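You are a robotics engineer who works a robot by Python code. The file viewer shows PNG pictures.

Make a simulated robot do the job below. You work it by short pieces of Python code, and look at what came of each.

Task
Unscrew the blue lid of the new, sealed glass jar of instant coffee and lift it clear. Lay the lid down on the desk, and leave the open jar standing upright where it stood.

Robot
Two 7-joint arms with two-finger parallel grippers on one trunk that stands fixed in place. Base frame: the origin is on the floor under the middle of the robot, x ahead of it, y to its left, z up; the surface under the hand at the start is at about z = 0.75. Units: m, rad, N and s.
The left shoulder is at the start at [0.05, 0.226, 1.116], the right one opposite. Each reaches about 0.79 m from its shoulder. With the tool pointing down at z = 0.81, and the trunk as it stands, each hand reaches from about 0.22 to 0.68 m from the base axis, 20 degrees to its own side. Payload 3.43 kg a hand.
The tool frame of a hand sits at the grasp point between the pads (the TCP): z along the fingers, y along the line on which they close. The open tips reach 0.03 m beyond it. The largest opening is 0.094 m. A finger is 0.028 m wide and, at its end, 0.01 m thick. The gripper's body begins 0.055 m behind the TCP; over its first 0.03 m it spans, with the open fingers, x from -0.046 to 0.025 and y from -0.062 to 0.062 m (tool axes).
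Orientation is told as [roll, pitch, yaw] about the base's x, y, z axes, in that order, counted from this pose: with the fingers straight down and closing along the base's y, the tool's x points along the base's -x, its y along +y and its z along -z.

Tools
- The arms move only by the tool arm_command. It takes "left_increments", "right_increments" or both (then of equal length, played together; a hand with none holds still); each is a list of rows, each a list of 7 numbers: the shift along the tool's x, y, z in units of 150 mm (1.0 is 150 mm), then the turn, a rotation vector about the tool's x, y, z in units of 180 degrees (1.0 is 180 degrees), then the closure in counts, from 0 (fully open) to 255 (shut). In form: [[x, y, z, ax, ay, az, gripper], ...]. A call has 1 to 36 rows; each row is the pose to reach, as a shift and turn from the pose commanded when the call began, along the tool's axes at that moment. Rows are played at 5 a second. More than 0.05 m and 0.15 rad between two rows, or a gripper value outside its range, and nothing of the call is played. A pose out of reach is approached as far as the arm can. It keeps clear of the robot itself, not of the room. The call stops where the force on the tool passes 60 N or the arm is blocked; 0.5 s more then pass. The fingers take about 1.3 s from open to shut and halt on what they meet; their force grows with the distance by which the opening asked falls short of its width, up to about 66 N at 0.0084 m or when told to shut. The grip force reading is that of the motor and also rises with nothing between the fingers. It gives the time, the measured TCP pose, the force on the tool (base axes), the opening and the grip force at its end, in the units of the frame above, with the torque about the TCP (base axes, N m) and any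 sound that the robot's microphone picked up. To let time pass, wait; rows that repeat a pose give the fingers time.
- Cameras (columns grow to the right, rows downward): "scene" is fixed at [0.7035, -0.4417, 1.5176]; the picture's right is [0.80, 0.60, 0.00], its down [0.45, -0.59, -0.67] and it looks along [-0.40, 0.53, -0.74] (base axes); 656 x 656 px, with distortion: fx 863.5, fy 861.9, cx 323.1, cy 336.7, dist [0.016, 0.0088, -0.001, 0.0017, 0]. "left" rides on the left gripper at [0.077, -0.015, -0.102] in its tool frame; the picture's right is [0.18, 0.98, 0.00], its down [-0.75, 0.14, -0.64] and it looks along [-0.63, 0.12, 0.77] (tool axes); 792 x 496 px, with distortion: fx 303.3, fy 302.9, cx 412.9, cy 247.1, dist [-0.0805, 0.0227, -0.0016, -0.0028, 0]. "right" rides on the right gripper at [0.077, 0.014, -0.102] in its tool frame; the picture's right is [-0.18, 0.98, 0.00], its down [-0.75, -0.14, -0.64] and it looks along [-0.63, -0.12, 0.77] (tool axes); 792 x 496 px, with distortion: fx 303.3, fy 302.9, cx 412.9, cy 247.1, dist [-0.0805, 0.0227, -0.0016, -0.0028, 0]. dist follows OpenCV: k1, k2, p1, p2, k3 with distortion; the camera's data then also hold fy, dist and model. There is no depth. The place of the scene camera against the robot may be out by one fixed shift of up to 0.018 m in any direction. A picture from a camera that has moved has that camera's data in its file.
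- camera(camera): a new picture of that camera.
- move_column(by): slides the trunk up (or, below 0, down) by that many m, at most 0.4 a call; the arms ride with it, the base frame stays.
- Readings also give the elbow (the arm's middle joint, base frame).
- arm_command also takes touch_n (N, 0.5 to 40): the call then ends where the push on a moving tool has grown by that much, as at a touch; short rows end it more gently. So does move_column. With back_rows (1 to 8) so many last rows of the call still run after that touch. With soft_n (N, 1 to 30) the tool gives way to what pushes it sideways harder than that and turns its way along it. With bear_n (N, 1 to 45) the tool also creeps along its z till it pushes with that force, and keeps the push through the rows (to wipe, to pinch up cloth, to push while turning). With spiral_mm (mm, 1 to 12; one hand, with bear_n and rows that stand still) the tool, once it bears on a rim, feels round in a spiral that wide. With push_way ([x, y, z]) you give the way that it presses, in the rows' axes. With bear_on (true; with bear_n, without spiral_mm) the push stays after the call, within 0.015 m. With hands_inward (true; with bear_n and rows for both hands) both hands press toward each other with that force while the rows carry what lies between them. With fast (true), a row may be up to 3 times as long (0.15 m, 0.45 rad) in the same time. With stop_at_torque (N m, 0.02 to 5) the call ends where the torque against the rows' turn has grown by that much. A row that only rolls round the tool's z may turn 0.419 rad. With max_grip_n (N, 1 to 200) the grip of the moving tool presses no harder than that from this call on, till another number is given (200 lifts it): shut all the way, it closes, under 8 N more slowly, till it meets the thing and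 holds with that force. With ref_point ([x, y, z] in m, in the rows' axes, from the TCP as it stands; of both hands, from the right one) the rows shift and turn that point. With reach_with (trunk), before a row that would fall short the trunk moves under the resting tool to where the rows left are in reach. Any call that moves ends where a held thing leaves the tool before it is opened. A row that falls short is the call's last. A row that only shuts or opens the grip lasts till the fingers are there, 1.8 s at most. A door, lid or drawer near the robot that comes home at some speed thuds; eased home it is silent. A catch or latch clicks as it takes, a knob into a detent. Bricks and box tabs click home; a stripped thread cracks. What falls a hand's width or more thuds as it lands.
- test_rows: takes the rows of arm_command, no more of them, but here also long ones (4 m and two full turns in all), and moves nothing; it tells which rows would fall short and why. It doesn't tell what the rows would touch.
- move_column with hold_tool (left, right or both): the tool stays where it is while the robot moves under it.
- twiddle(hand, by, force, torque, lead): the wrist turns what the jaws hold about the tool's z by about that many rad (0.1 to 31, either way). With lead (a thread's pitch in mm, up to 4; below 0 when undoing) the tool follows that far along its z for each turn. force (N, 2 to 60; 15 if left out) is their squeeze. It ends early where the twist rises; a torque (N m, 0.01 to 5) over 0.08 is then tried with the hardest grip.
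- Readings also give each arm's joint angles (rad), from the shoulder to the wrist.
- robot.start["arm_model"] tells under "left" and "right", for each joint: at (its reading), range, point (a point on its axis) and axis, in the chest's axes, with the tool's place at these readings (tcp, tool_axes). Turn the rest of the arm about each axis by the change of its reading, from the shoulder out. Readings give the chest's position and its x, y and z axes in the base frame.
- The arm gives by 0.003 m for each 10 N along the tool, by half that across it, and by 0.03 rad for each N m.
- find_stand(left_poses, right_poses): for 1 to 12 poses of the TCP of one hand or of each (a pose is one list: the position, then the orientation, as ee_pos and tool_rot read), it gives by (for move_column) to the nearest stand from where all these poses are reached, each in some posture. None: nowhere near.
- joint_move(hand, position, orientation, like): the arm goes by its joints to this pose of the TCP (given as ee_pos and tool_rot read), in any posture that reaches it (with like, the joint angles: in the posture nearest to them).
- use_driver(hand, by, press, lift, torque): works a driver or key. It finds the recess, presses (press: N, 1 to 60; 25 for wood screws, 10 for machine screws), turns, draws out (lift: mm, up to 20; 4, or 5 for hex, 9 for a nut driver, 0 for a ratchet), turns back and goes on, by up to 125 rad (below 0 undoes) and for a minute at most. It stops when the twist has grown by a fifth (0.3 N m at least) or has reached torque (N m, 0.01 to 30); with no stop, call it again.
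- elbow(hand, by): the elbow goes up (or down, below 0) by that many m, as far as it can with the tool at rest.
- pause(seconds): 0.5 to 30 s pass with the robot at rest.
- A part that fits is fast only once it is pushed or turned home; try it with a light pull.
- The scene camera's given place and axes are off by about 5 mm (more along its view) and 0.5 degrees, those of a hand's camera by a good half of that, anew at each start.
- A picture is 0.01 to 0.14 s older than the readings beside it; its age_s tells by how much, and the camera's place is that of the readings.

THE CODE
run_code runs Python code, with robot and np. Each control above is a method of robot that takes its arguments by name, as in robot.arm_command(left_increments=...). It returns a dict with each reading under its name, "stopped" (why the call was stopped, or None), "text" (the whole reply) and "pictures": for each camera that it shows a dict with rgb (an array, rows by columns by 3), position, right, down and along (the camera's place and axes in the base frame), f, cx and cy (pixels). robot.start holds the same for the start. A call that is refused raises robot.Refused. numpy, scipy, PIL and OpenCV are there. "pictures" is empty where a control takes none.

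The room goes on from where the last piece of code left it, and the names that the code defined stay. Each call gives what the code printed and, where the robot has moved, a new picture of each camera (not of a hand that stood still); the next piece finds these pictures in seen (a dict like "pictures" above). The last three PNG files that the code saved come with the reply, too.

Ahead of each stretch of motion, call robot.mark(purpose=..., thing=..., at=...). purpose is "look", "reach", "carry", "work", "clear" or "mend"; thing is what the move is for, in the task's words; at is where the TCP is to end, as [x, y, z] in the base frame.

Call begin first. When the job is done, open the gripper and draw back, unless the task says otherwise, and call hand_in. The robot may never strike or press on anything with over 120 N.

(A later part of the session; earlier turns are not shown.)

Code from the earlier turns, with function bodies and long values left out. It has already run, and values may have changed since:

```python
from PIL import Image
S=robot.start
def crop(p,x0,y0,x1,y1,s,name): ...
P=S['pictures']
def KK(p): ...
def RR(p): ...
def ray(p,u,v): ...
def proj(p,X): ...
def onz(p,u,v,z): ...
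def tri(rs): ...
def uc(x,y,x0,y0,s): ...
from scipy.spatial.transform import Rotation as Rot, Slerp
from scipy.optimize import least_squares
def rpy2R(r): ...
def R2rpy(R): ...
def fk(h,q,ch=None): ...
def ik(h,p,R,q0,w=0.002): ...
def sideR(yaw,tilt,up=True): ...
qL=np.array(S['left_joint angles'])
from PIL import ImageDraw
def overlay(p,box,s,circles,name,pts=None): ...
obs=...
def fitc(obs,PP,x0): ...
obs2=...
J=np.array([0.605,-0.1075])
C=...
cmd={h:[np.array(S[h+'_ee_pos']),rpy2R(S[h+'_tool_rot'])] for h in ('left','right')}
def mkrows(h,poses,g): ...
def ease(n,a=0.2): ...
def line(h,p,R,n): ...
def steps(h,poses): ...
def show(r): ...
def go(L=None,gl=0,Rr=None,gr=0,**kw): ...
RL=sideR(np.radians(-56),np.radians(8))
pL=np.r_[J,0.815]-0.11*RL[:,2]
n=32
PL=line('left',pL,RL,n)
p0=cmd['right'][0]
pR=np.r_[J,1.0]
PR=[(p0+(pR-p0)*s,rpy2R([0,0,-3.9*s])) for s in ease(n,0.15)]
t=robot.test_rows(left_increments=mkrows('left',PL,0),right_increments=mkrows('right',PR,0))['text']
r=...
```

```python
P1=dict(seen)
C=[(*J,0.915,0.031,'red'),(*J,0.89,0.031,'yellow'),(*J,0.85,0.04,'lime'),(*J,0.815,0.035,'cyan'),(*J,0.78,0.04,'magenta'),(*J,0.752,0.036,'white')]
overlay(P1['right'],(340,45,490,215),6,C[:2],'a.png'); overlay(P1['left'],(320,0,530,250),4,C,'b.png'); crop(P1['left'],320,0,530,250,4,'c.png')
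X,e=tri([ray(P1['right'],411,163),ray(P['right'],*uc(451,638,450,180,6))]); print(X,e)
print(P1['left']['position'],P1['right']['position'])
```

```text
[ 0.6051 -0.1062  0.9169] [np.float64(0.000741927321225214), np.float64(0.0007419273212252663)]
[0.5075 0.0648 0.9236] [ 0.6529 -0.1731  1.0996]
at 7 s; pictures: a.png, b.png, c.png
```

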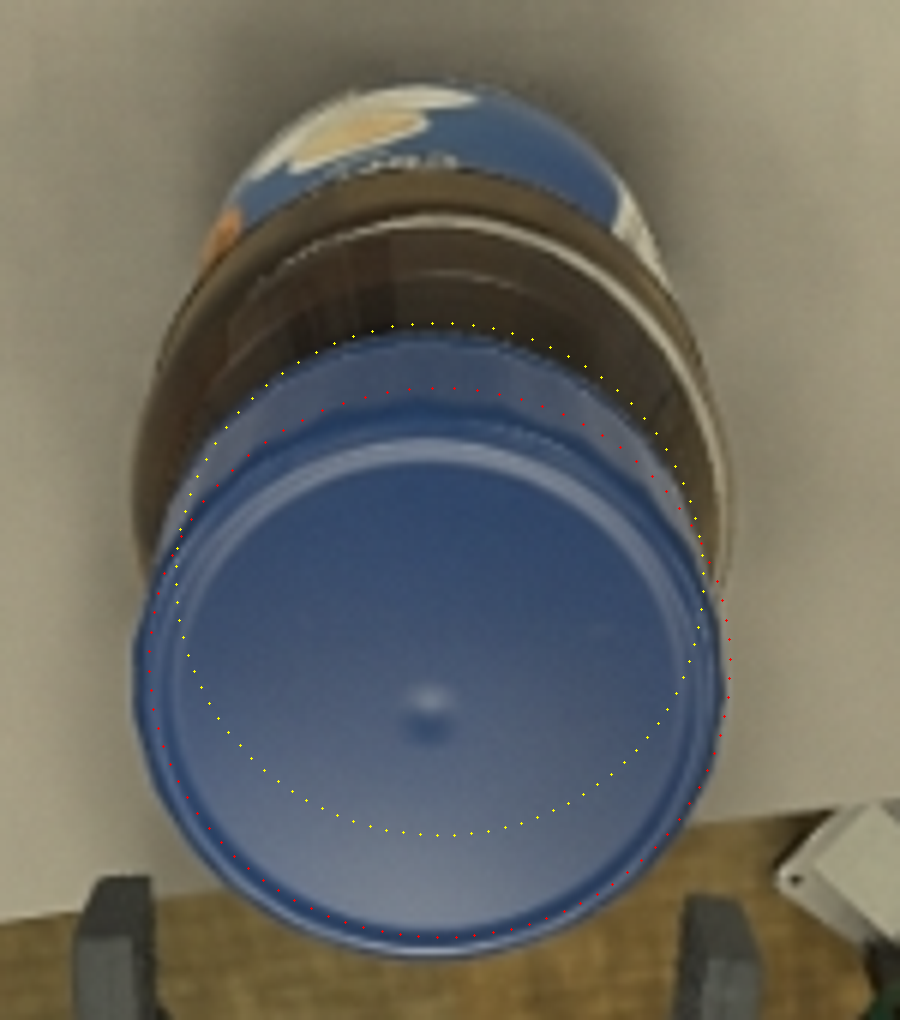

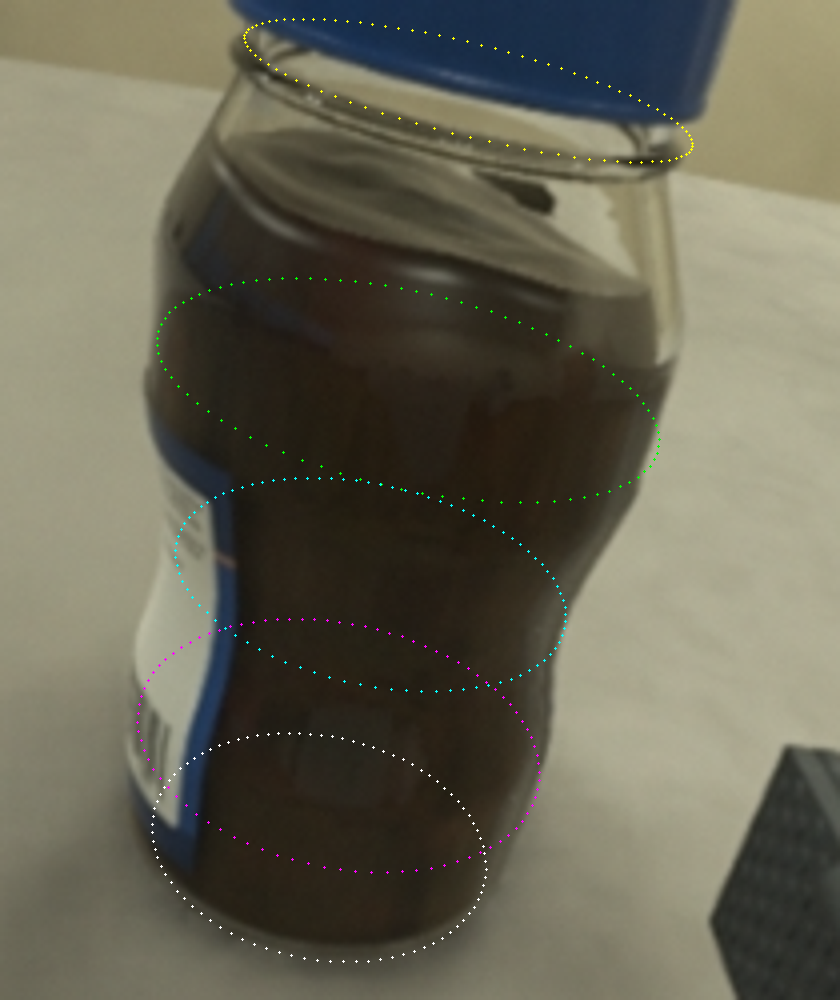

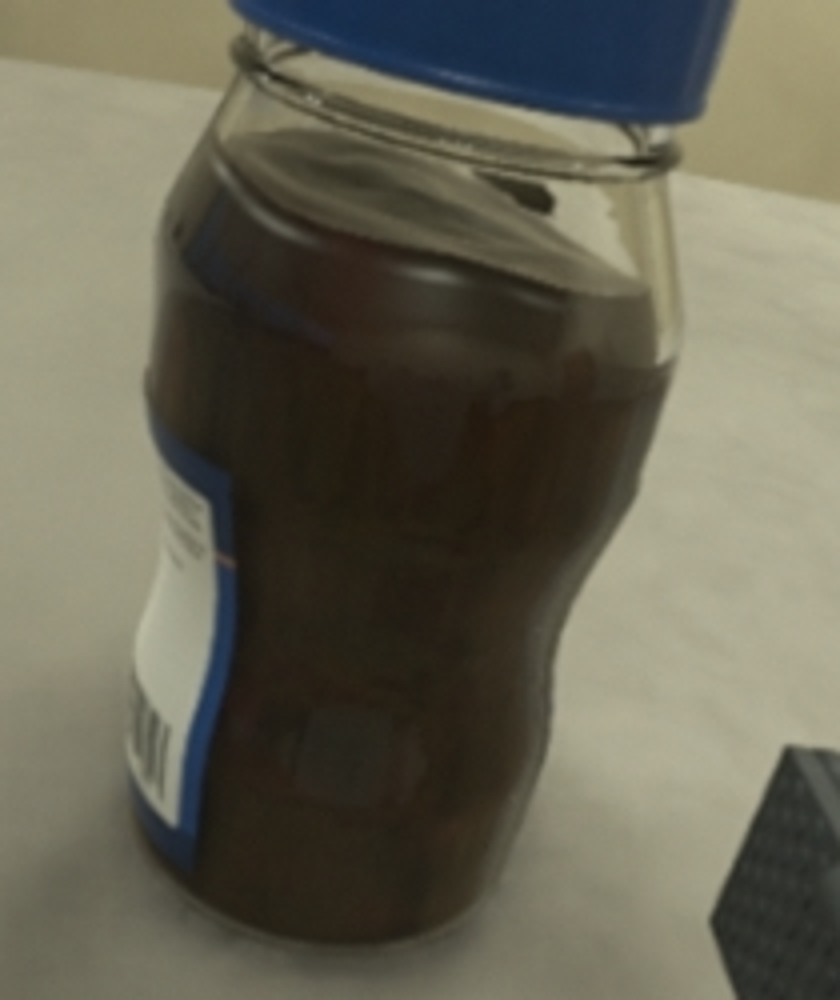

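```python
for z in (0.915,0.917,0.919): print(onz(P1['right'],*uc(428,714,340,45,6),z))
J=np.array([0.6035,-0.1065])
def prof(p,uv):
    o,d=ray(p,*uv); t=((J-o[:2])@d[:2])/(d[:2]@d[:2]); q=o+t*d; return round(q[2],4),round(np.linalg.norm(q[:2]-J),4)
for pt in [(230,5),(230,48),(205,135),(160,225),(144,385),(158,490),(160,550),(145,605),(133,660),(125,740),(130,810)]: print('L',*prof(P1['left'],uc(*pt,320,0,4)))
for pt in [(738,2),(706,112),(684,158),(675,240),(683,335),(640,485),(590,570),(563,620),(554,670),(550,740),(525,820),(495,895)]: print('R',*prof(P1['left'],uc(*pt,320,0,4)))
def oncyl(p,uv,r):
    o,d=ray(p,*uv); a=d[:2]@d[:2]; b=2*(o[:2]-J)@d[:2]; c=(o[:2]-J)@(o[:2]-J)-r*r
    return o+d*(-b-np.sqrt(b*b-4*a*c))/(2*a)
for pt in [(340,58),(450,93),(600,120)]: print('lid bottom',oncyl(P1['left'],uc(*pt,320,0,4),0.0325))
for pt in [(200,912),(330,953),(440,938)]: print('base',oncyl(P1['left'],uc(*pt,320,0,4),0.039))
for z in (0.745,0.75,0.755,0.76):
    print(z,[round(float(np.dot(onz(p,*uv,z)[:2],[1,-1])),4) for p,uv in [(P1['left'],(5,351)),(P1['left'],(150,342)),(P1['left'],(640,306)),(P1['left'],(785,293)),(P1['right'],(5,247)),(P1['right'],(280,207)),(P1['right'],(490,178)),(P1['right'],(785,139))]])
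```

```text
[ 0.6043 -0.1043  0.915 ]
[ 0.6049 -0.1051  0.917 ]
[ 0.6054 -0.1058  0.919 ]
L 0.8935 0.0337
L 0.8888 0.0333
L 0.8784 0.0357
L 0.8666 0.041
L 0.8438 0.0421
L 0.8266 0.0391
L 0.8158 0.0382
L 0.8051 0.0402
L 0.7937 0.0419
L 0.7756 0.0427
L 0.7577 0.0412
R 0.9066 0.0299
R 0.8946 0.0302
R 0.8888 0.0292
R 0.8791 0.0314
R 0.8678 0.0367
R 0.8451 0.038
R 0.8286 0.0347
R 0.8182 0.0331
R 0.8085 0.0343
R 0.7946 0.0378
R 0.7752 0.0384
R 0.7539 0.0377
lid bottom [ 0.6039 -0.074   0.8945]
lid bottom [ 0.5903 -0.0768  0.8944]
lid bottom [ 0.5766 -0.0882  0.8949]
base [ 0.6055 -0.0676  0.7574]
base [ 0.5803 -0.0751  0.7594]
base [ 0.5669 -0.0929  0.7603]
0.745 [0.5634, 0.5631, 0.5629, 0.5613, 0.5534, 0.5525, 0.5513, 0.5523]
0.75 [0.5601, 0.5598, 0.5595, 0.558, 0.5573, 0.5564, 0.5552, 0.5562]
0.755 [0.5567, 0.5564, 0.5561, 0.5547, 0.5611, 0.5602, 0.559, 0.56]
0.76 [0.5533, 0.553, 0.5528, 0.5513, 0.565, 0.5641, 0.5629, 0.5639]
at 7 s; pictures: none, as the robot has not moved
```

```python
J=np.array([0.605,-0.1055]); DESK=0.752
for h in ('left','right'):
    m=[np.array(r[h+'_ee_pos']),rpy2R(r[h+'_tool_rot'])]
    print(h,m[0]-cmd[h][0],Rot.from_matrix(m[1]@cmd[h][1].T).as_rotvec())
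    cmd[h]=[0.7*m[0]+0.3*cmd[h][0],Rot.from_matrix([m[1],cmd[h][1]]).mean().as_matrix()]
n=14
gL=np.r_[J,0.8165]-0.002*RL[:,2]
PL=line('left',gL,RL,n)
p0=cmd['right'][0]; gR=np.r_[J,0.926]; Y0=-5.42
PR=[(p0+(gR-p0)*s,rpy2R([0,0,-3.9+(Y0+3.9)*s])) for s in ease(n,0.2)]
print(steps('left',PL),steps('right',PR))
gr=[int(30*s) for s in ease(n)]
t=robot.test_rows(left_increments=mkrows('left',PL,0),right_increments=mkrows('right',PR,0))['text']; print(t)
if t.strip()=='every row is in reach':
    robot.mark(purpose='reach',thing='glass jar (left hand) and its blue lid (right hand)',at=[float(v) for v in gL])
    r=go(PL+[PL[-1]],[0]*n+[255],PR+[PR[-1]],gr+[gr[-1]])
```

```text
left [0.001  0.0011 0.0016] [ 0.0034 -0.0012 -0.0044]
right [ 0.001  -0.0002 -0.0001] [0.0027 0.0029 0.0008]
(np.float64(0.009500411425371252), 0.00025216895472542864) (np.float64(0.0065955407615632825), 0.1355414012738862)
every row is in reach
clock: 11.2
left_ee_pos: [0.6041, -0.1045, 0.8165]
left_tool_rot: [-0.025, 1.428, 2.144]
left_wrist_force: [-0.3, 0.2, -0.4]
left_wrist_torque: [0.0, 0.0, -0.01]
left_width: 0.0778
left_grip_force: 65.5
left_joint angles: [0.747, 0.045, -0.937, 0.93, -0.997, 0.297, -1.58]
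left_elbow: [0.2669, 0.2216, 0.9034]
right_ee_pos: [0.6042, -0.1074, 0.9252]
right_tool_rot: [-0.003, 0.001, 0.861]
right_wrist_force: [0.1, 0.7, -0.3]
right_wrist_torque: [0.01, 0.03, -0.03]
right_width: 0.084
right_grip_force: 0.0
right_joint angles: [1.738, 0.14, -2.018, 0.789, -1.152, 1.4, 2.855]
right_elbow: [0.3512, -0.2499, 1.156]
left joints allow a turn about the tool's z of: [1.571, -5.934]
right joints allow a turn about the tool's z of: [0.175, -5.76]
trunk travel left (down, up): [-0.143, 0.123]
chest position: [-0.0004, 0.0008, 1.1158]
chest axes: [[1.0, 0.0, 0.0], [0.0, 1.0, 0.0], [0.0, 0.0, 1.0]]
at 11 s; pictures: scene, right, left
```

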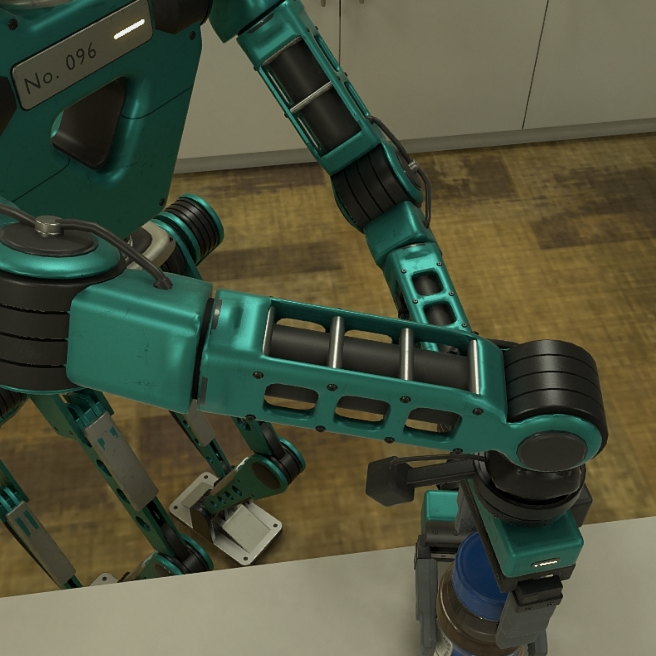

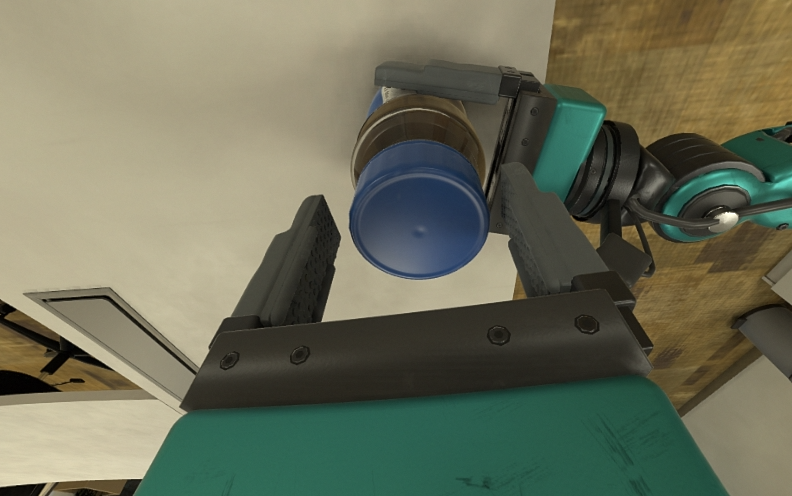

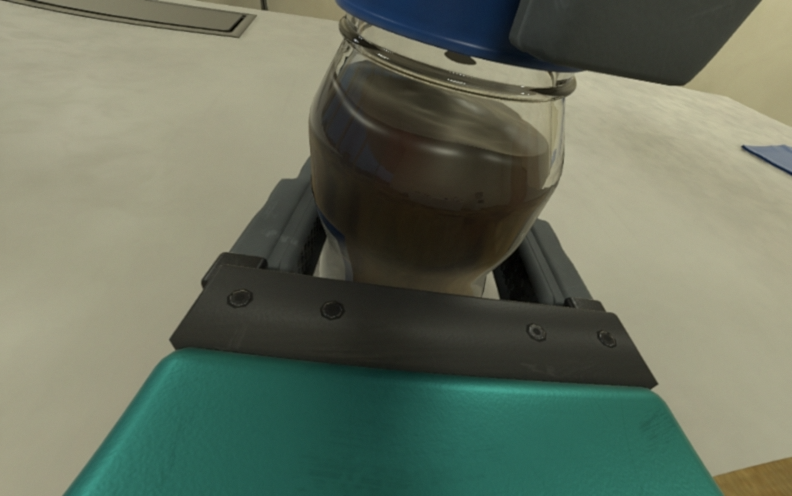

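```python
P2=dict(seen)
crop(P2['right'],330,120,510,290,5,'a.png')
X,e=tri([ray(P2['right'],419,232),ray(P1['right'],*uc(428,714,340,45,6)),ray(P['right'],*uc(451,638,450,180,6))]); print(X,e)
for z in (0.915,0.917,0.919): print(onz(P2['right'],419,232,z))
C=[(*J,0.919,0.032,'red'),(*J,0.8945,0.032,'yellow')]
pm=np.array(r['right_ee_pos']);Rm=rpy2R(r['right_tool_rot'])
tips=np.array([pm+Rm@[x,y,0.03] for x in(-.014,.014) for y in (-.042,.042,.052)])
overlay(P2['right'],(280,120,550,290),4,C,'b.png',tips)
overlay(P2['left'],(300,0,792,200),2,C,'c.png',tips)
```

```text
[ 0.6049 -0.1055  0.9176] [np.float64(0.001384241071191297), np.float64(0.0002456046088973506), np.float64(0.0016055115451784098)]
[ 0.6068 -0.1027  0.915 ]
[ 0.6057 -0.1037  0.917 ]
[ 0.6045 -0.1047  0.919 ]
at 11 s; pictures: a.png, b.png, c.png
```

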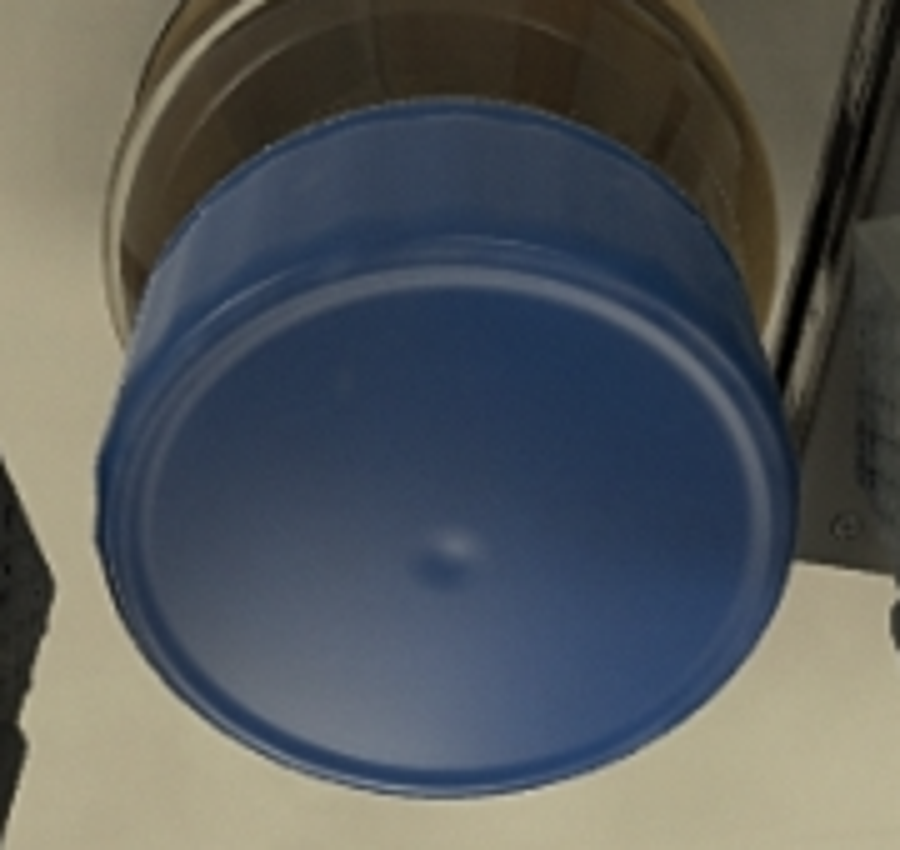

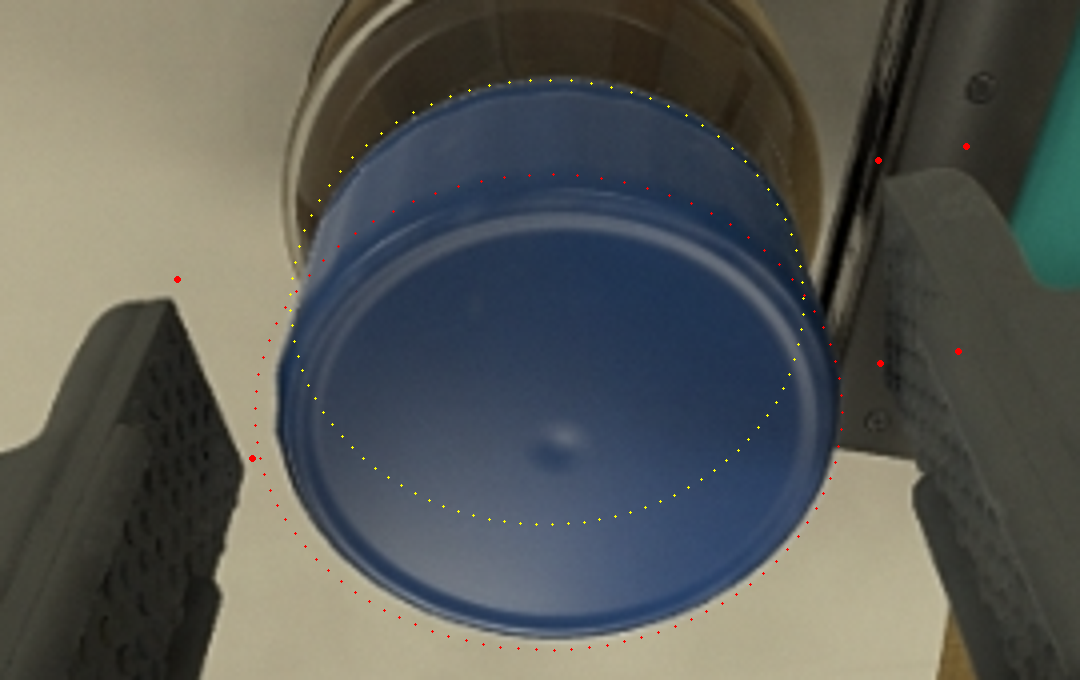

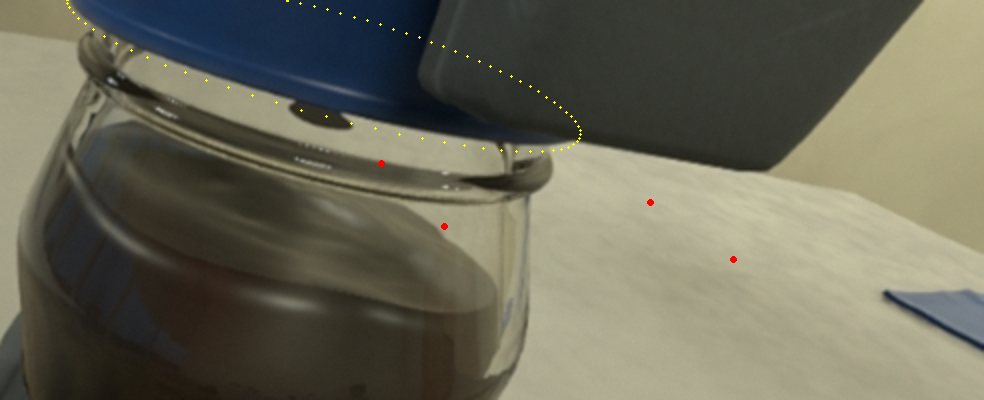

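```python
cmd['right'][0]=np.array(r['right_ee_pos'])
gR=np.array([0.605,-0.1051,0.9238])
robot.mark(purpose='reach',thing='blue lid',at=[float(v) for v in gR])
Rg=rpy2R([0,0,Y0])
r=go(Rr=[(gR,Rg),(gR,Rg)],gr=[45,255])
if np.linalg.norm(r['right_wrist_force'])<12 and r['right_width']>0.05:
    robot.mark(purpose='work',thing='blue lid',at=[0.605,-0.1051,0.928])
    PR=[(gR+[0,0,0.0006*1.0*s],rpy2R([0,0,Y0+1.0*s])) for s in ease(11,0.25)]
    print(steps('right',PR))
    r=go(Rr=PR,gr=255,stop_at_torque=4.0)
```

```text
clock: 12.4
left_ee_pos: [0.6045, -0.1048, 0.8167]
left_tool_rot: [-0.014, 1.427, 2.157]
left_wrist_force: [1.7, -1.3, 0.3]
left_wrist_torque: [0.0, 0.13, 0.01]
left_width: 0.0778
left_grip_force: 65.5
left_joint angles: [0.75, 0.045, -0.944, 0.929, -0.998, 0.293, -1.573]
left_elbow: [0.264, 0.2223, 0.9028]
right_ee_pos: [0.6059, -0.1053, 0.9254]
right_tool_rot: [0.004, 0.003, 0.863]
right_wrist_force: [-0.8, 1.4, 0.2]
right_wrist_torque: [0.02, 0.01, -0.01]
right_width: 0.0635
right_grip_force: 65.9
right_joint angles: [1.73, 0.127, -2.014, 0.764, -1.147, 1.407, 2.843]
right_elbow: [0.3491, -0.2445, 1.1545]
right joints allow a turn about the tool's z of: [0.175, -5.76]
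trunk travel left (down, up): [-0.143, 0.123]
chest position: [-0.0005, 0.0008, 1.1158]
chest axes: [[1.0, 0.0, 0.0001], [0.0, 1.0, 0.0], [-0.0001, 0.0, 1.0]]
(np.float64(7.252747252750602e-05), 0.12087912087912137)
clock: 14.9
left_ee_pos: [0.6044, -0.1043, 0.8166]
left_tool_rot: [0.002, 1.428, 2.171]
left_wrist_force: [1.6, 0.1, 0.6]
left_wrist_torque: [-0.08, 0.0, 0.04]
left_width: 0.0778
left_grip_force: 65.8
left_joint angles: [0.747, 0.045, -0.937, 0.93, -0.997, 0.295, -1.578]
left_elbow: [0.2641, 0.2248, 0.9036]
right_ee_pos: [0.6051, -0.1036, 0.9257]
right_tool_rot: [0.004, 0.003, 1.862]
right_wrist_force: [-2.2, -1.4, 1.2]
right_wrist_torque: [-0.03, 0.05, -0.07]
right_width: 0.0635
right_grip_force: 66.1
right_joint angles: [1.705, 0.136, -1.939, 0.766, -1.225, 1.435, 1.861]
right_elbow: [0.3518, -0.2465, 1.1502]
right joints allow a turn about the tool's z of: [1.222, -4.887]
trunk travel left (down, up): [-0.143, 0.123]
chest position: [-0.0005, 0.0009, 1.1158]
chest axes: [[1.0, -0.0001, 0.0001], [0.0001, 1.0, -0.0001], [-0.0001, 0.0001, 1.0]]
at 15 s; pictures: scene, right
```

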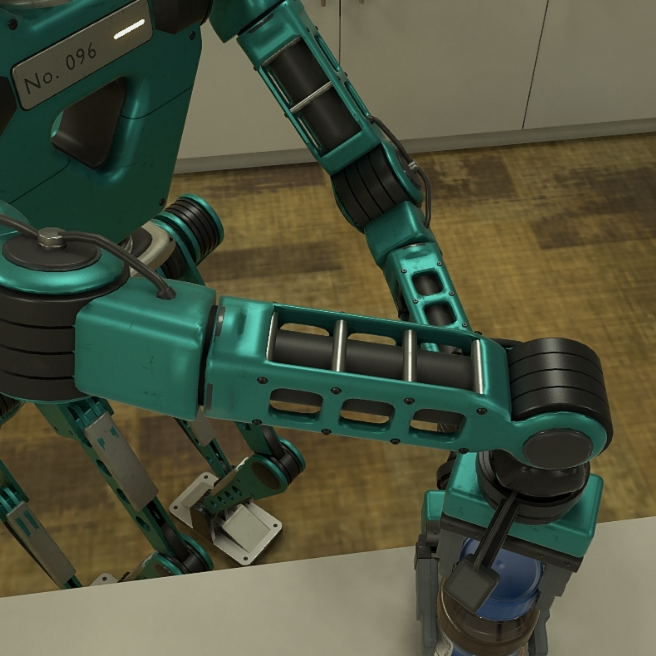

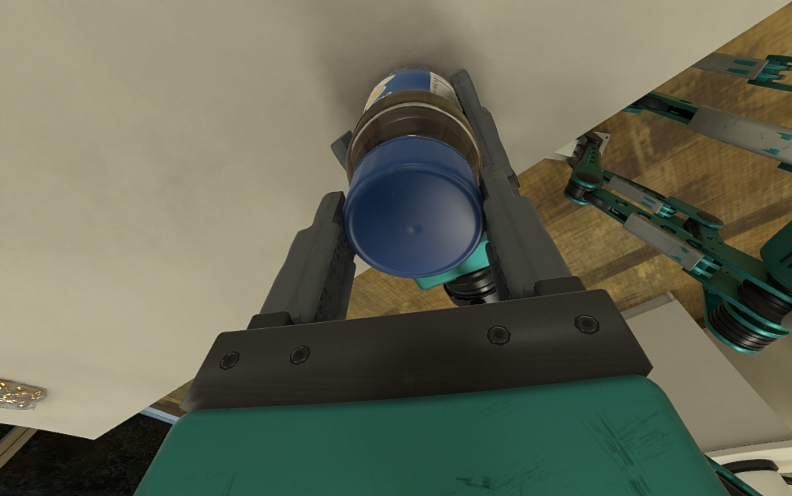

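```python
def cam(c): return robot.camera(camera=c)['pictures'][c]
L3=cam('left'); Image.fromarray(L3['rgb']).save('a.png')
p0=cmd['right'][0].copy(); Y1=Y0+1.0; dY=4.72
PR=[(p0+[0,0,0.00065*dY*s],rpy2R([0,0,Y1+dY*s])) for s in ease(36,0.1)]
print(steps('right',PR))
t=robot.test_rows(right_increments=mkrows('right',PR,255))['text']; print(t)
if t.strip()=='every row is in reach':
    robot.mark(purpose='work',thing='blue lid',at=[float(v) for v in PR[-1][0]])
    r=go(Rr=PR,gr=255,stop_at_torque=2.5)
    L4=cam('left'); Image.fromarray(L4['rgb']).save('b.png')
```

```text
(np.float64(9.456164383569998e-05), 0.14547945205479532)
every row is in reach
clock: 22.4
left_ee_pos: [0.6043, -0.1046, 0.8165]
left_tool_rot: [-0.027, 1.426, 2.143]
left_wrist_force: [1.1, -0.3, 0.6]
left_wrist_torque: [0.03, -0.07, 0.03]
left_width: 0.0778
left_grip_force: 66.0
left_joint angles: [0.749, 0.047, -0.941, 0.934, -0.998, 0.293, -1.574]
left_elbow: [0.2653, 0.2249, 0.8986]
right_ee_pos: [0.6053, -0.1036, 0.9284]
right_tool_rot: [0.0, 0.004, 0.297]
right_wrist_force: [-0.2, 0.3, -0.4]
right_wrist_torque: [0.0, 0.04, -0.05]
right_width: 0.0635
right_grip_force: 66.0
right_joint angles: [1.644, 0.162, -1.744, 0.775, -1.405, 1.511, -2.836]
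right_elbow: [0.352, -0.255, 1.1331]
right joints allow a turn about the tool's z of: [5.934, -0.175]
trunk travel left (down, up): [-0.143, 0.123]
chest position: [-0.0006, -0.0011, 1.1147]
chest axes: [[1.0, 0.0, -0.0001], [0.0, 1.0, 0.0], [0.0001, 0.0, 1.0]]
at 22 s; pictures: scene, right, a.png, b.png
```

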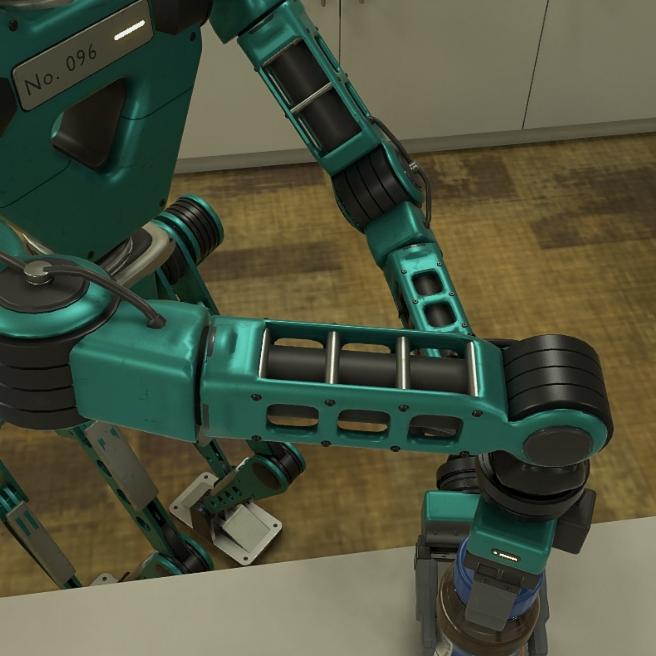

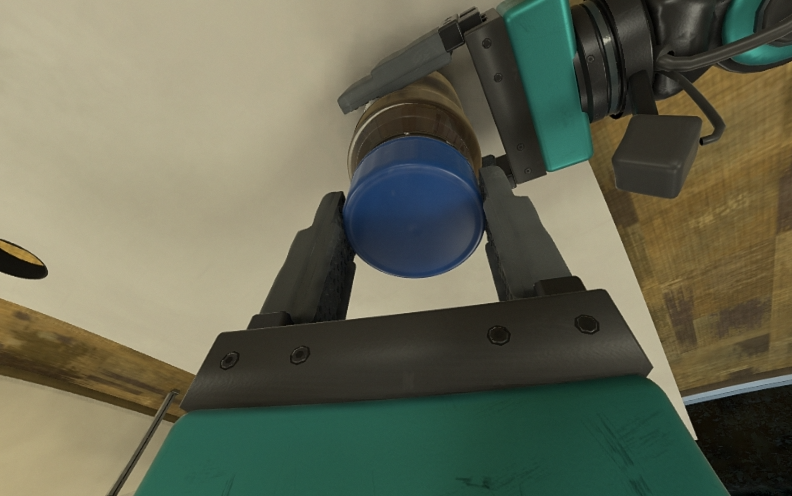

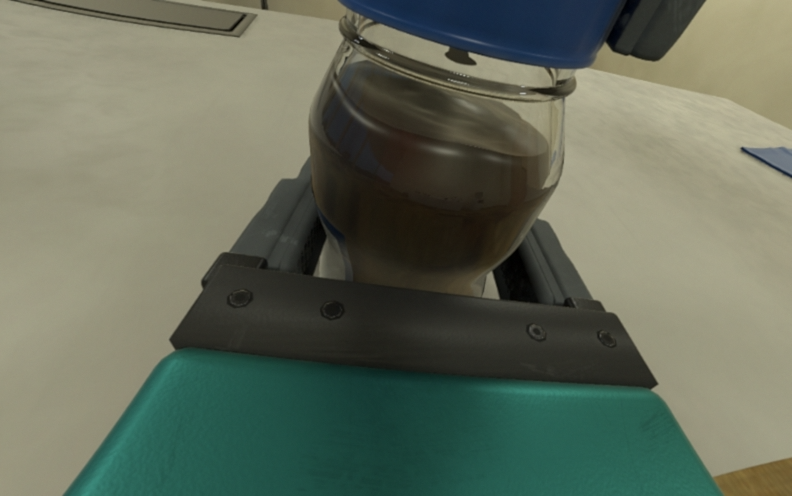

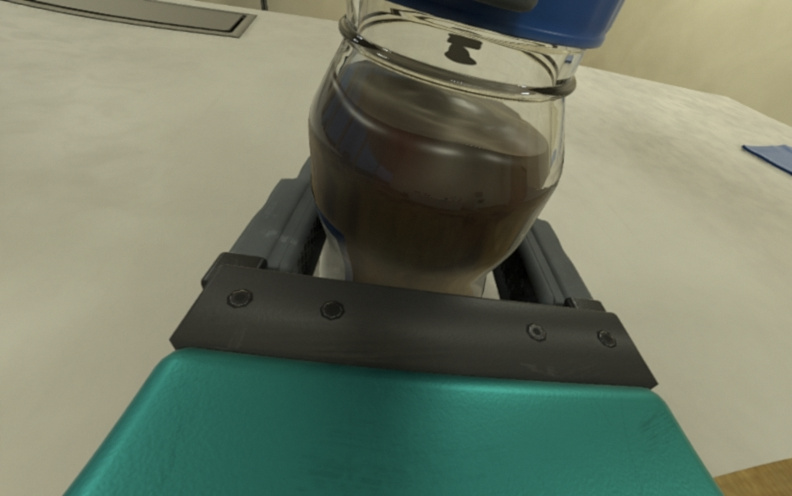

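```python
pT=cmd['right'][0].copy(); RT=cmd['right'][1].copy()
PR=[(pT+[0,0,d],RT) for d in (0.0015,0.003,0.0045,0.006,0.008,0.011,0.015,0.02,0.025,0.03,0.035,0.04,0.045)]
robot.mark(purpose='work',thing='blue lid',at=[float(v) for v in PR[-1][0]])
r=go(Rr=PR,gr=255,touch_n=5)
L5=cam('left'); Image.fromarray(L5['rgb']).save('b.png')
```

```text
clock: 25.4
left_ee_pos: [0.6042, -0.1044, 0.8165]
left_tool_rot: [-0.027, 1.429, 2.14]
left_wrist_force: [0.8, -0.4, 0.3]
left_wrist_torque: [0.08, 0.04, -0.09]
left_width: 0.0778
left_grip_force: 65.7
left_joint angles: [0.747, 0.047, -0.941, 0.935, -0.998, 0.293, -1.576]
left_elbow: [0.2653, 0.2249, 0.8986]
right_ee_pos: [0.6057, -0.1052, 0.9745]
right_tool_rot: [0.0, 0.001, 0.293]
right_wrist_force: [0.4, 0.4, -0.4]
right_wrist_torque: [-0.02, 0.0, -0.01]
right_width: 0.0635
right_grip_force: 65.9
right_joint angles: [1.714, 0.154, -1.717, 0.752, -1.382, 1.59, -2.845]
right_elbow: [0.3514, -0.2528, 1.1549]
right joints allow a turn about the tool's z of: [5.934, -0.175]
trunk travel left (down, up): [-0.143, 0.123]
chest position: [-0.0006, -0.0011, 1.1147]
chest axes: [[1.0, 0.0, -0.0001], [0.0, 1.0, 0.0], [0.0001, 0.0, 1.0]]
at 25 s; pictures: scene, right, b.png
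```

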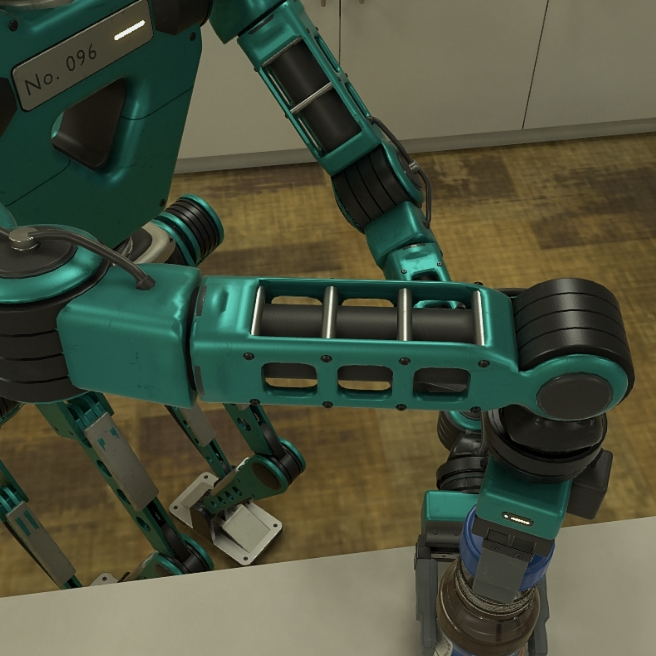

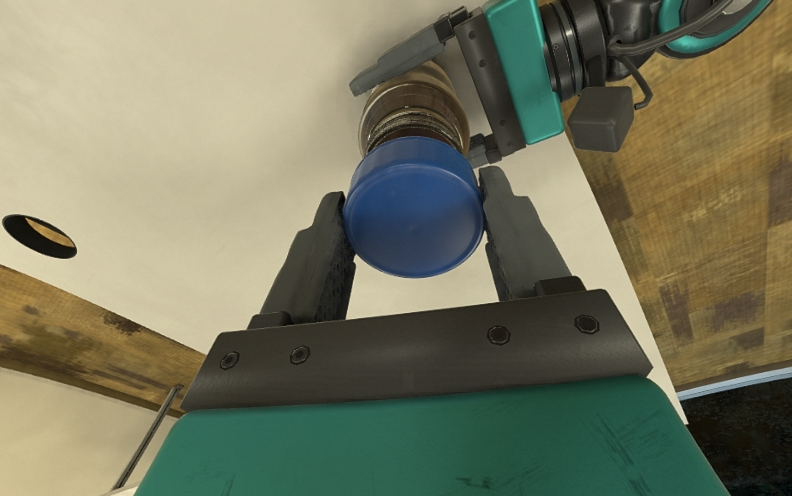

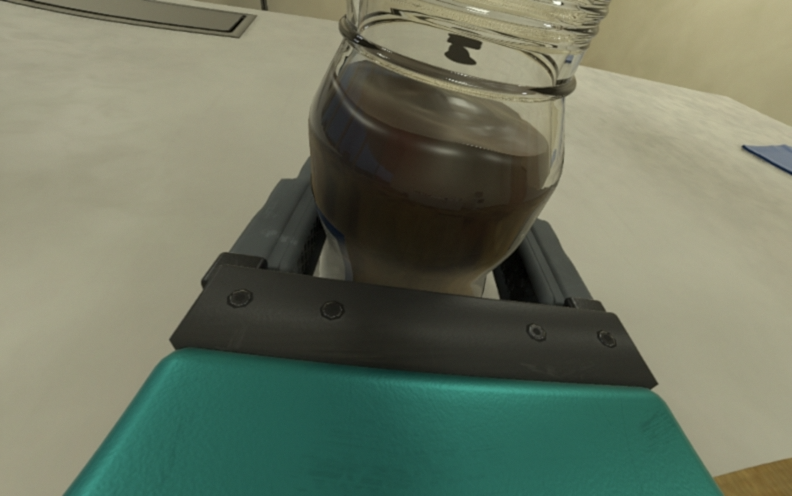

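```python
def bez(Ps,n,a=0.25):
    Ps=np.array(Ps); t=np.linspace(0,1,400)[:,None]
    B=(1-t)**3*Ps[0]+3*(1-t)**2*t*Ps[1]+3*(1-t)*t*t*Ps[2]+t**3*Ps[3]
    s=np.r_[0,np.cumsum(np.linalg.norm(np.diff(B,axis=0),axis=1))]; s/=s[-1]
    return [np.array([np.interp(e,s,B[:,k]) for k in range(3)]) for e in ease(n,a)]
D=np.array([0.48,-0.24]); n=15
pts=bez([cmd['right'][0],[0.50,-0.218,0.985],[*D,0.95],[*D,0.796]],n)
PR=[(p,rpy2R([0,0,0.3*(1-s)])) for p,s in zip(pts,ease(n))]
print(steps('right',PR),[(round(float(np.linalg.norm(p[:2]-J)),3),round(float(p[2]-0.03),3)) for p in pts])
t=robot.test_rows(right_increments=mkrows('right',PR,255))['text']; print(t)
if t.strip()=='every row is in reach':
    robot.mark(purpose='carry',thing='blue lid',at=[0.48,-0.24,0.782])
    r=go(Rr=PR,gr=255)
    if not r['stopped']:
        Rd=cmd['right'][1]
        r=go(Rr=[(np.r_[D,z],Rd) for z in np.r_[0.7925,0.7895,np.arange(0.787,0.7725,-0.0018)]],gr=255,touch_n=3)
```

```text
(np.float64(0.02791370811500951), 0.025000000000000095) [(0.003, 0.943), (0.015, 0.944), (0.033, 0.944), (0.059, 0.945), (0.087, 0.943), (0.114, 0.937), (0.139, 0.925), (0.159, 0.905), (0.171, 0.88), (0.178, 0.853), (0.181, 0.826), (0.183, 0.8), (0.184, 0.781), (0.184, 0.77), (0.184, 0.766)]
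every row is in reach
clock: 28.8
left_ee_pos: [0.6041, -0.1044, 0.8165]
left_tool_rot: [-0.025, 1.429, 2.144]
left_wrist_force: [-0.1, 0.7, 0.3]
left_wrist_torque: [0.13, -0.08, 0.02]
left_width: 0.0778
left_grip_force: 65.7
left_joint angles: [0.745, 0.045, -0.935, 0.93, -0.997, 0.297, -1.583]
left_elbow: [0.2681, 0.2236, 0.9003]
right_ee_pos: [0.4809, -0.2397, 0.7972]
right_tool_rot: [-0.003, -0.004, 0.005]
right_wrist_force: [-0.1, 0.4, 0.9]
right_wrist_torque: [0.0, 0.0, 0.0]
right_width: 0.0635
right_grip_force: 66.1
right_joint angles: [1.487, 0.784, -1.869, 1.583, -1.644, 1.215, -2.323]
right_elbow: [0.275, -0.4283, 1.0923]
right joints allow a turn about the tool's z of: [5.236, -0.524]
trunk travel left (down, up): [-0.143, 0.123]
chest position: [-0.0001, 0.0008, 1.1155]
chest axes: [[1.0, 0.0, 0.0], [0.0, 1.0, 0.0], [0.0, 0.0, 1.0]]
clock: 30.7
left_ee_pos: [0.6041, -0.1043, 0.8165]
left_tool_rot: [-0.029, 1.428, 2.142]
left_wrist_force: [0.5, 0.5, -0.4]
left_wrist_torque: [0.06, 0.08, 0.0]
left_width: 0.0778
left_grip_force: 66.4
left_joint angles: [0.745, 0.045, -0.935, 0.93, -0.997, 0.297, -1.583]
left_elbow: [0.2681, 0.2236, 0.9003]
right_ee_pos: [0.4802, -0.2401, 0.7838]
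right_tool_rot: [-0.003, -0.004, 0.005]
right_wrist_force: [-1.0, -1.0, 1.0]
right_wrist_torque: [0.0, 0.05, 0.04]
right_width: 0.0635
right_grip_force: 65.5
right_joint angles: [1.461, 0.771, -1.874, 1.559, -1.655, 1.192, -2.328]
right_elbow: [0.2788, -0.4256, 1.0837]
right joints allow a turn about the tool's z of: [5.236, -0.524]
trunk travel left (down, up): [-0.143, 0.123]
chest position: [-0.0001, 0.0008, 1.1155]
chest axes: [[1.0, 0.0, 0.0], [0.0, 1.0, -0.0001], [0.0, 0.0001, 1.0]]
stopped in row 7 (right hand): the force on the tool changed by as much as was asked; the commanded pose now lies on the row's line, as far along as the tool got
at 31 s; pictures: scene, right
```

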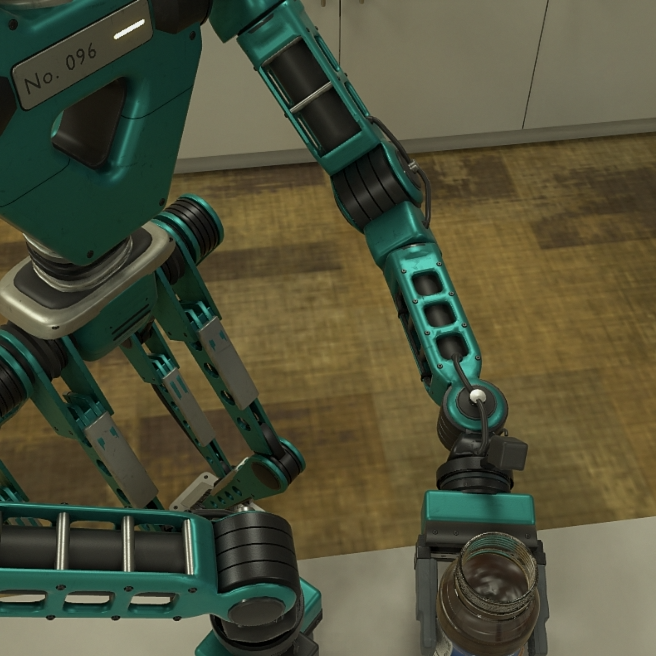

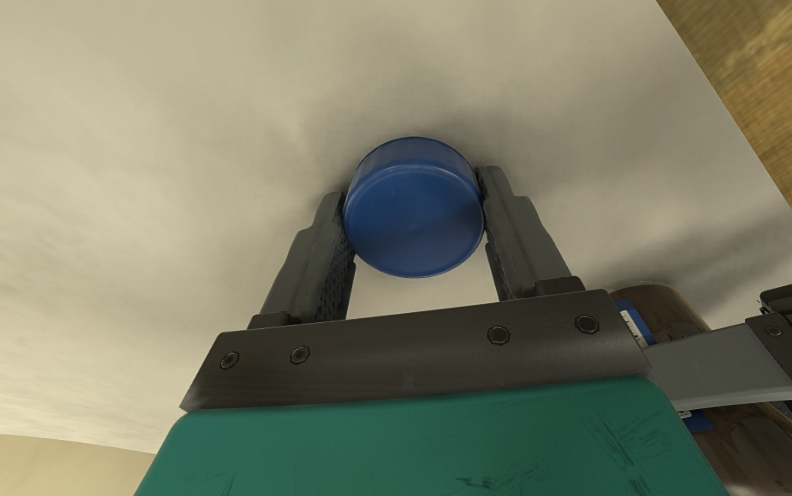

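```python
n=9
eL=cmd['left'][0]-0.135*RL[:,2]; eR=cmd['right'][0]+[-0.015,0,0.16]
PL=[tuple(cmd['left'])]+line('left',eL,cmd['left'][1],n)
PR=[tuple(cmd['right'])]+line('right',eR,cmd['right'][1],n)
t=robot.test_rows(left_increments=mkrows('left',PL,0),right_increments=mkrows('right',PR,0))['text']; print(t)
if t.strip()=='every row is in reach':
    robot.mark(purpose='clear',thing='blue lid and open jar',at=[float(v) for v in eR])
    r=go(PL,0,PR,0)
```

```text
every row is in reach
clock: 33.9
left_ee_pos: [0.5271, 0.0077, 0.8359]
left_tool_rot: [-0.023, 1.428, 2.142]
left_wrist_force: [-0.5, 0.6, -0.3]
left_wrist_torque: [-0.02, 0.02, -0.02]
left_width: 0.0939
left_grip_force: 0.2
left_joint angles: [0.646, 0.553, -1.091, 1.548, -1.005, 0.133, -1.335]
left_elbow: [0.2155, 0.3712, 0.9046]
right_ee_pos: [0.4652, -0.2402, 0.9465]
right_tool_rot: [-0.003, -0.004, 0.005]
right_wrist_force: [0.7, -1.2, 0.5]
right_wrist_torque: [0.02, 0.01, 0.01]
right_width: 0.0937
right_grip_force: 0.0
right_joint angles: [1.745, 0.881, -1.742, 1.742, -1.471, 1.518, -2.297]
right_elbow: [0.2562, -0.451, 1.1492]
left joints allow a turn about the tool's z of: [1.92, -6.283]
right joints allow a turn about the tool's z of: [5.236, -0.698]
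trunk travel left (down, up): [-0.143, 0.123]
chest position: [-0.0001, 0.0008, 1.1157]
chest axes: [[1.0, 0.0, 0.0], [0.0, 1.0, 0.0], [0.0, 0.0, 1.0]]
at 34 s; pictures: scene, right, left
```

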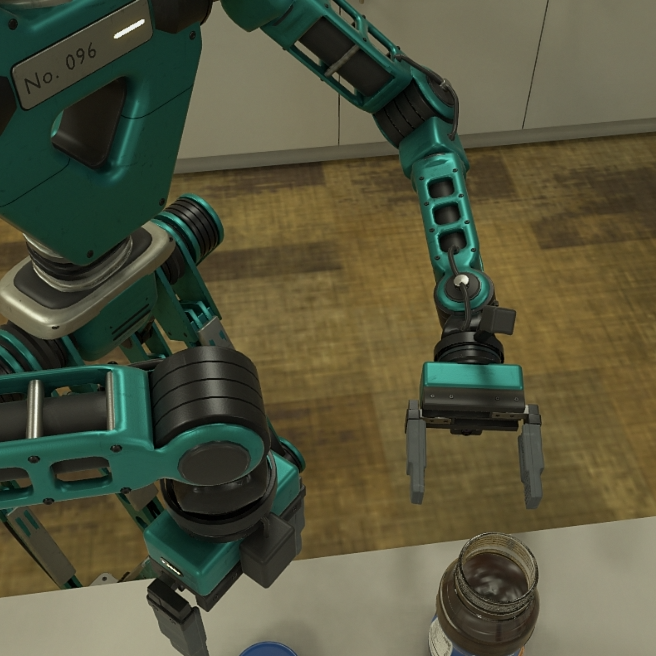

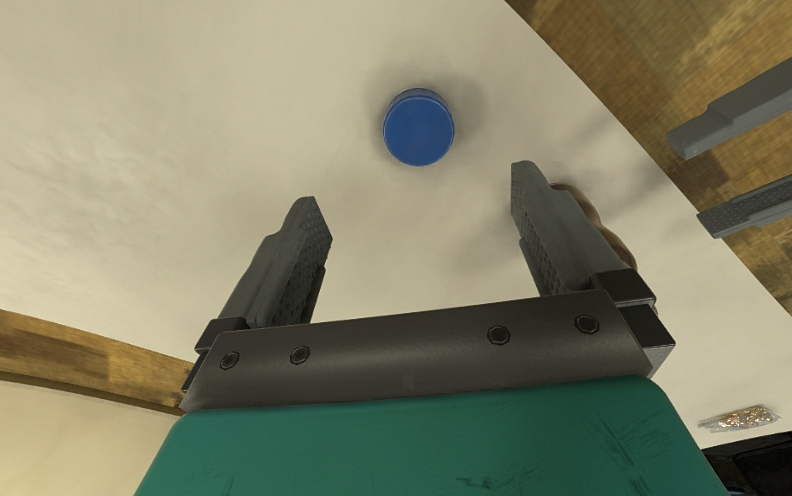

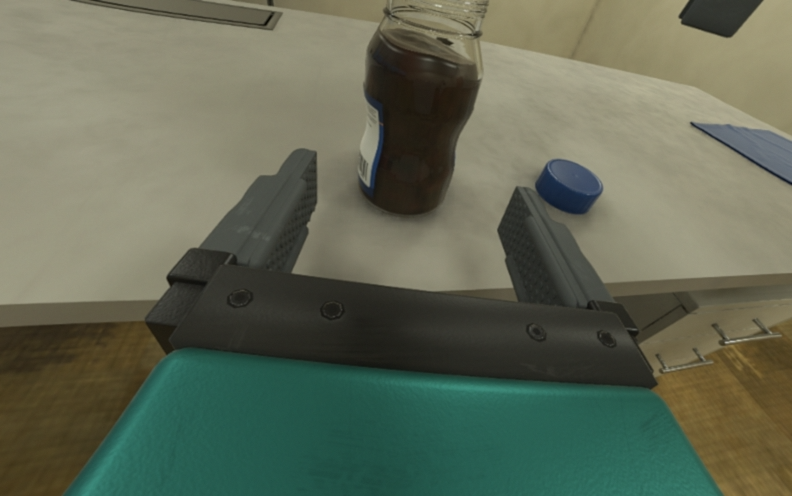

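Request:
hand_in()

```text
Handed in.
```

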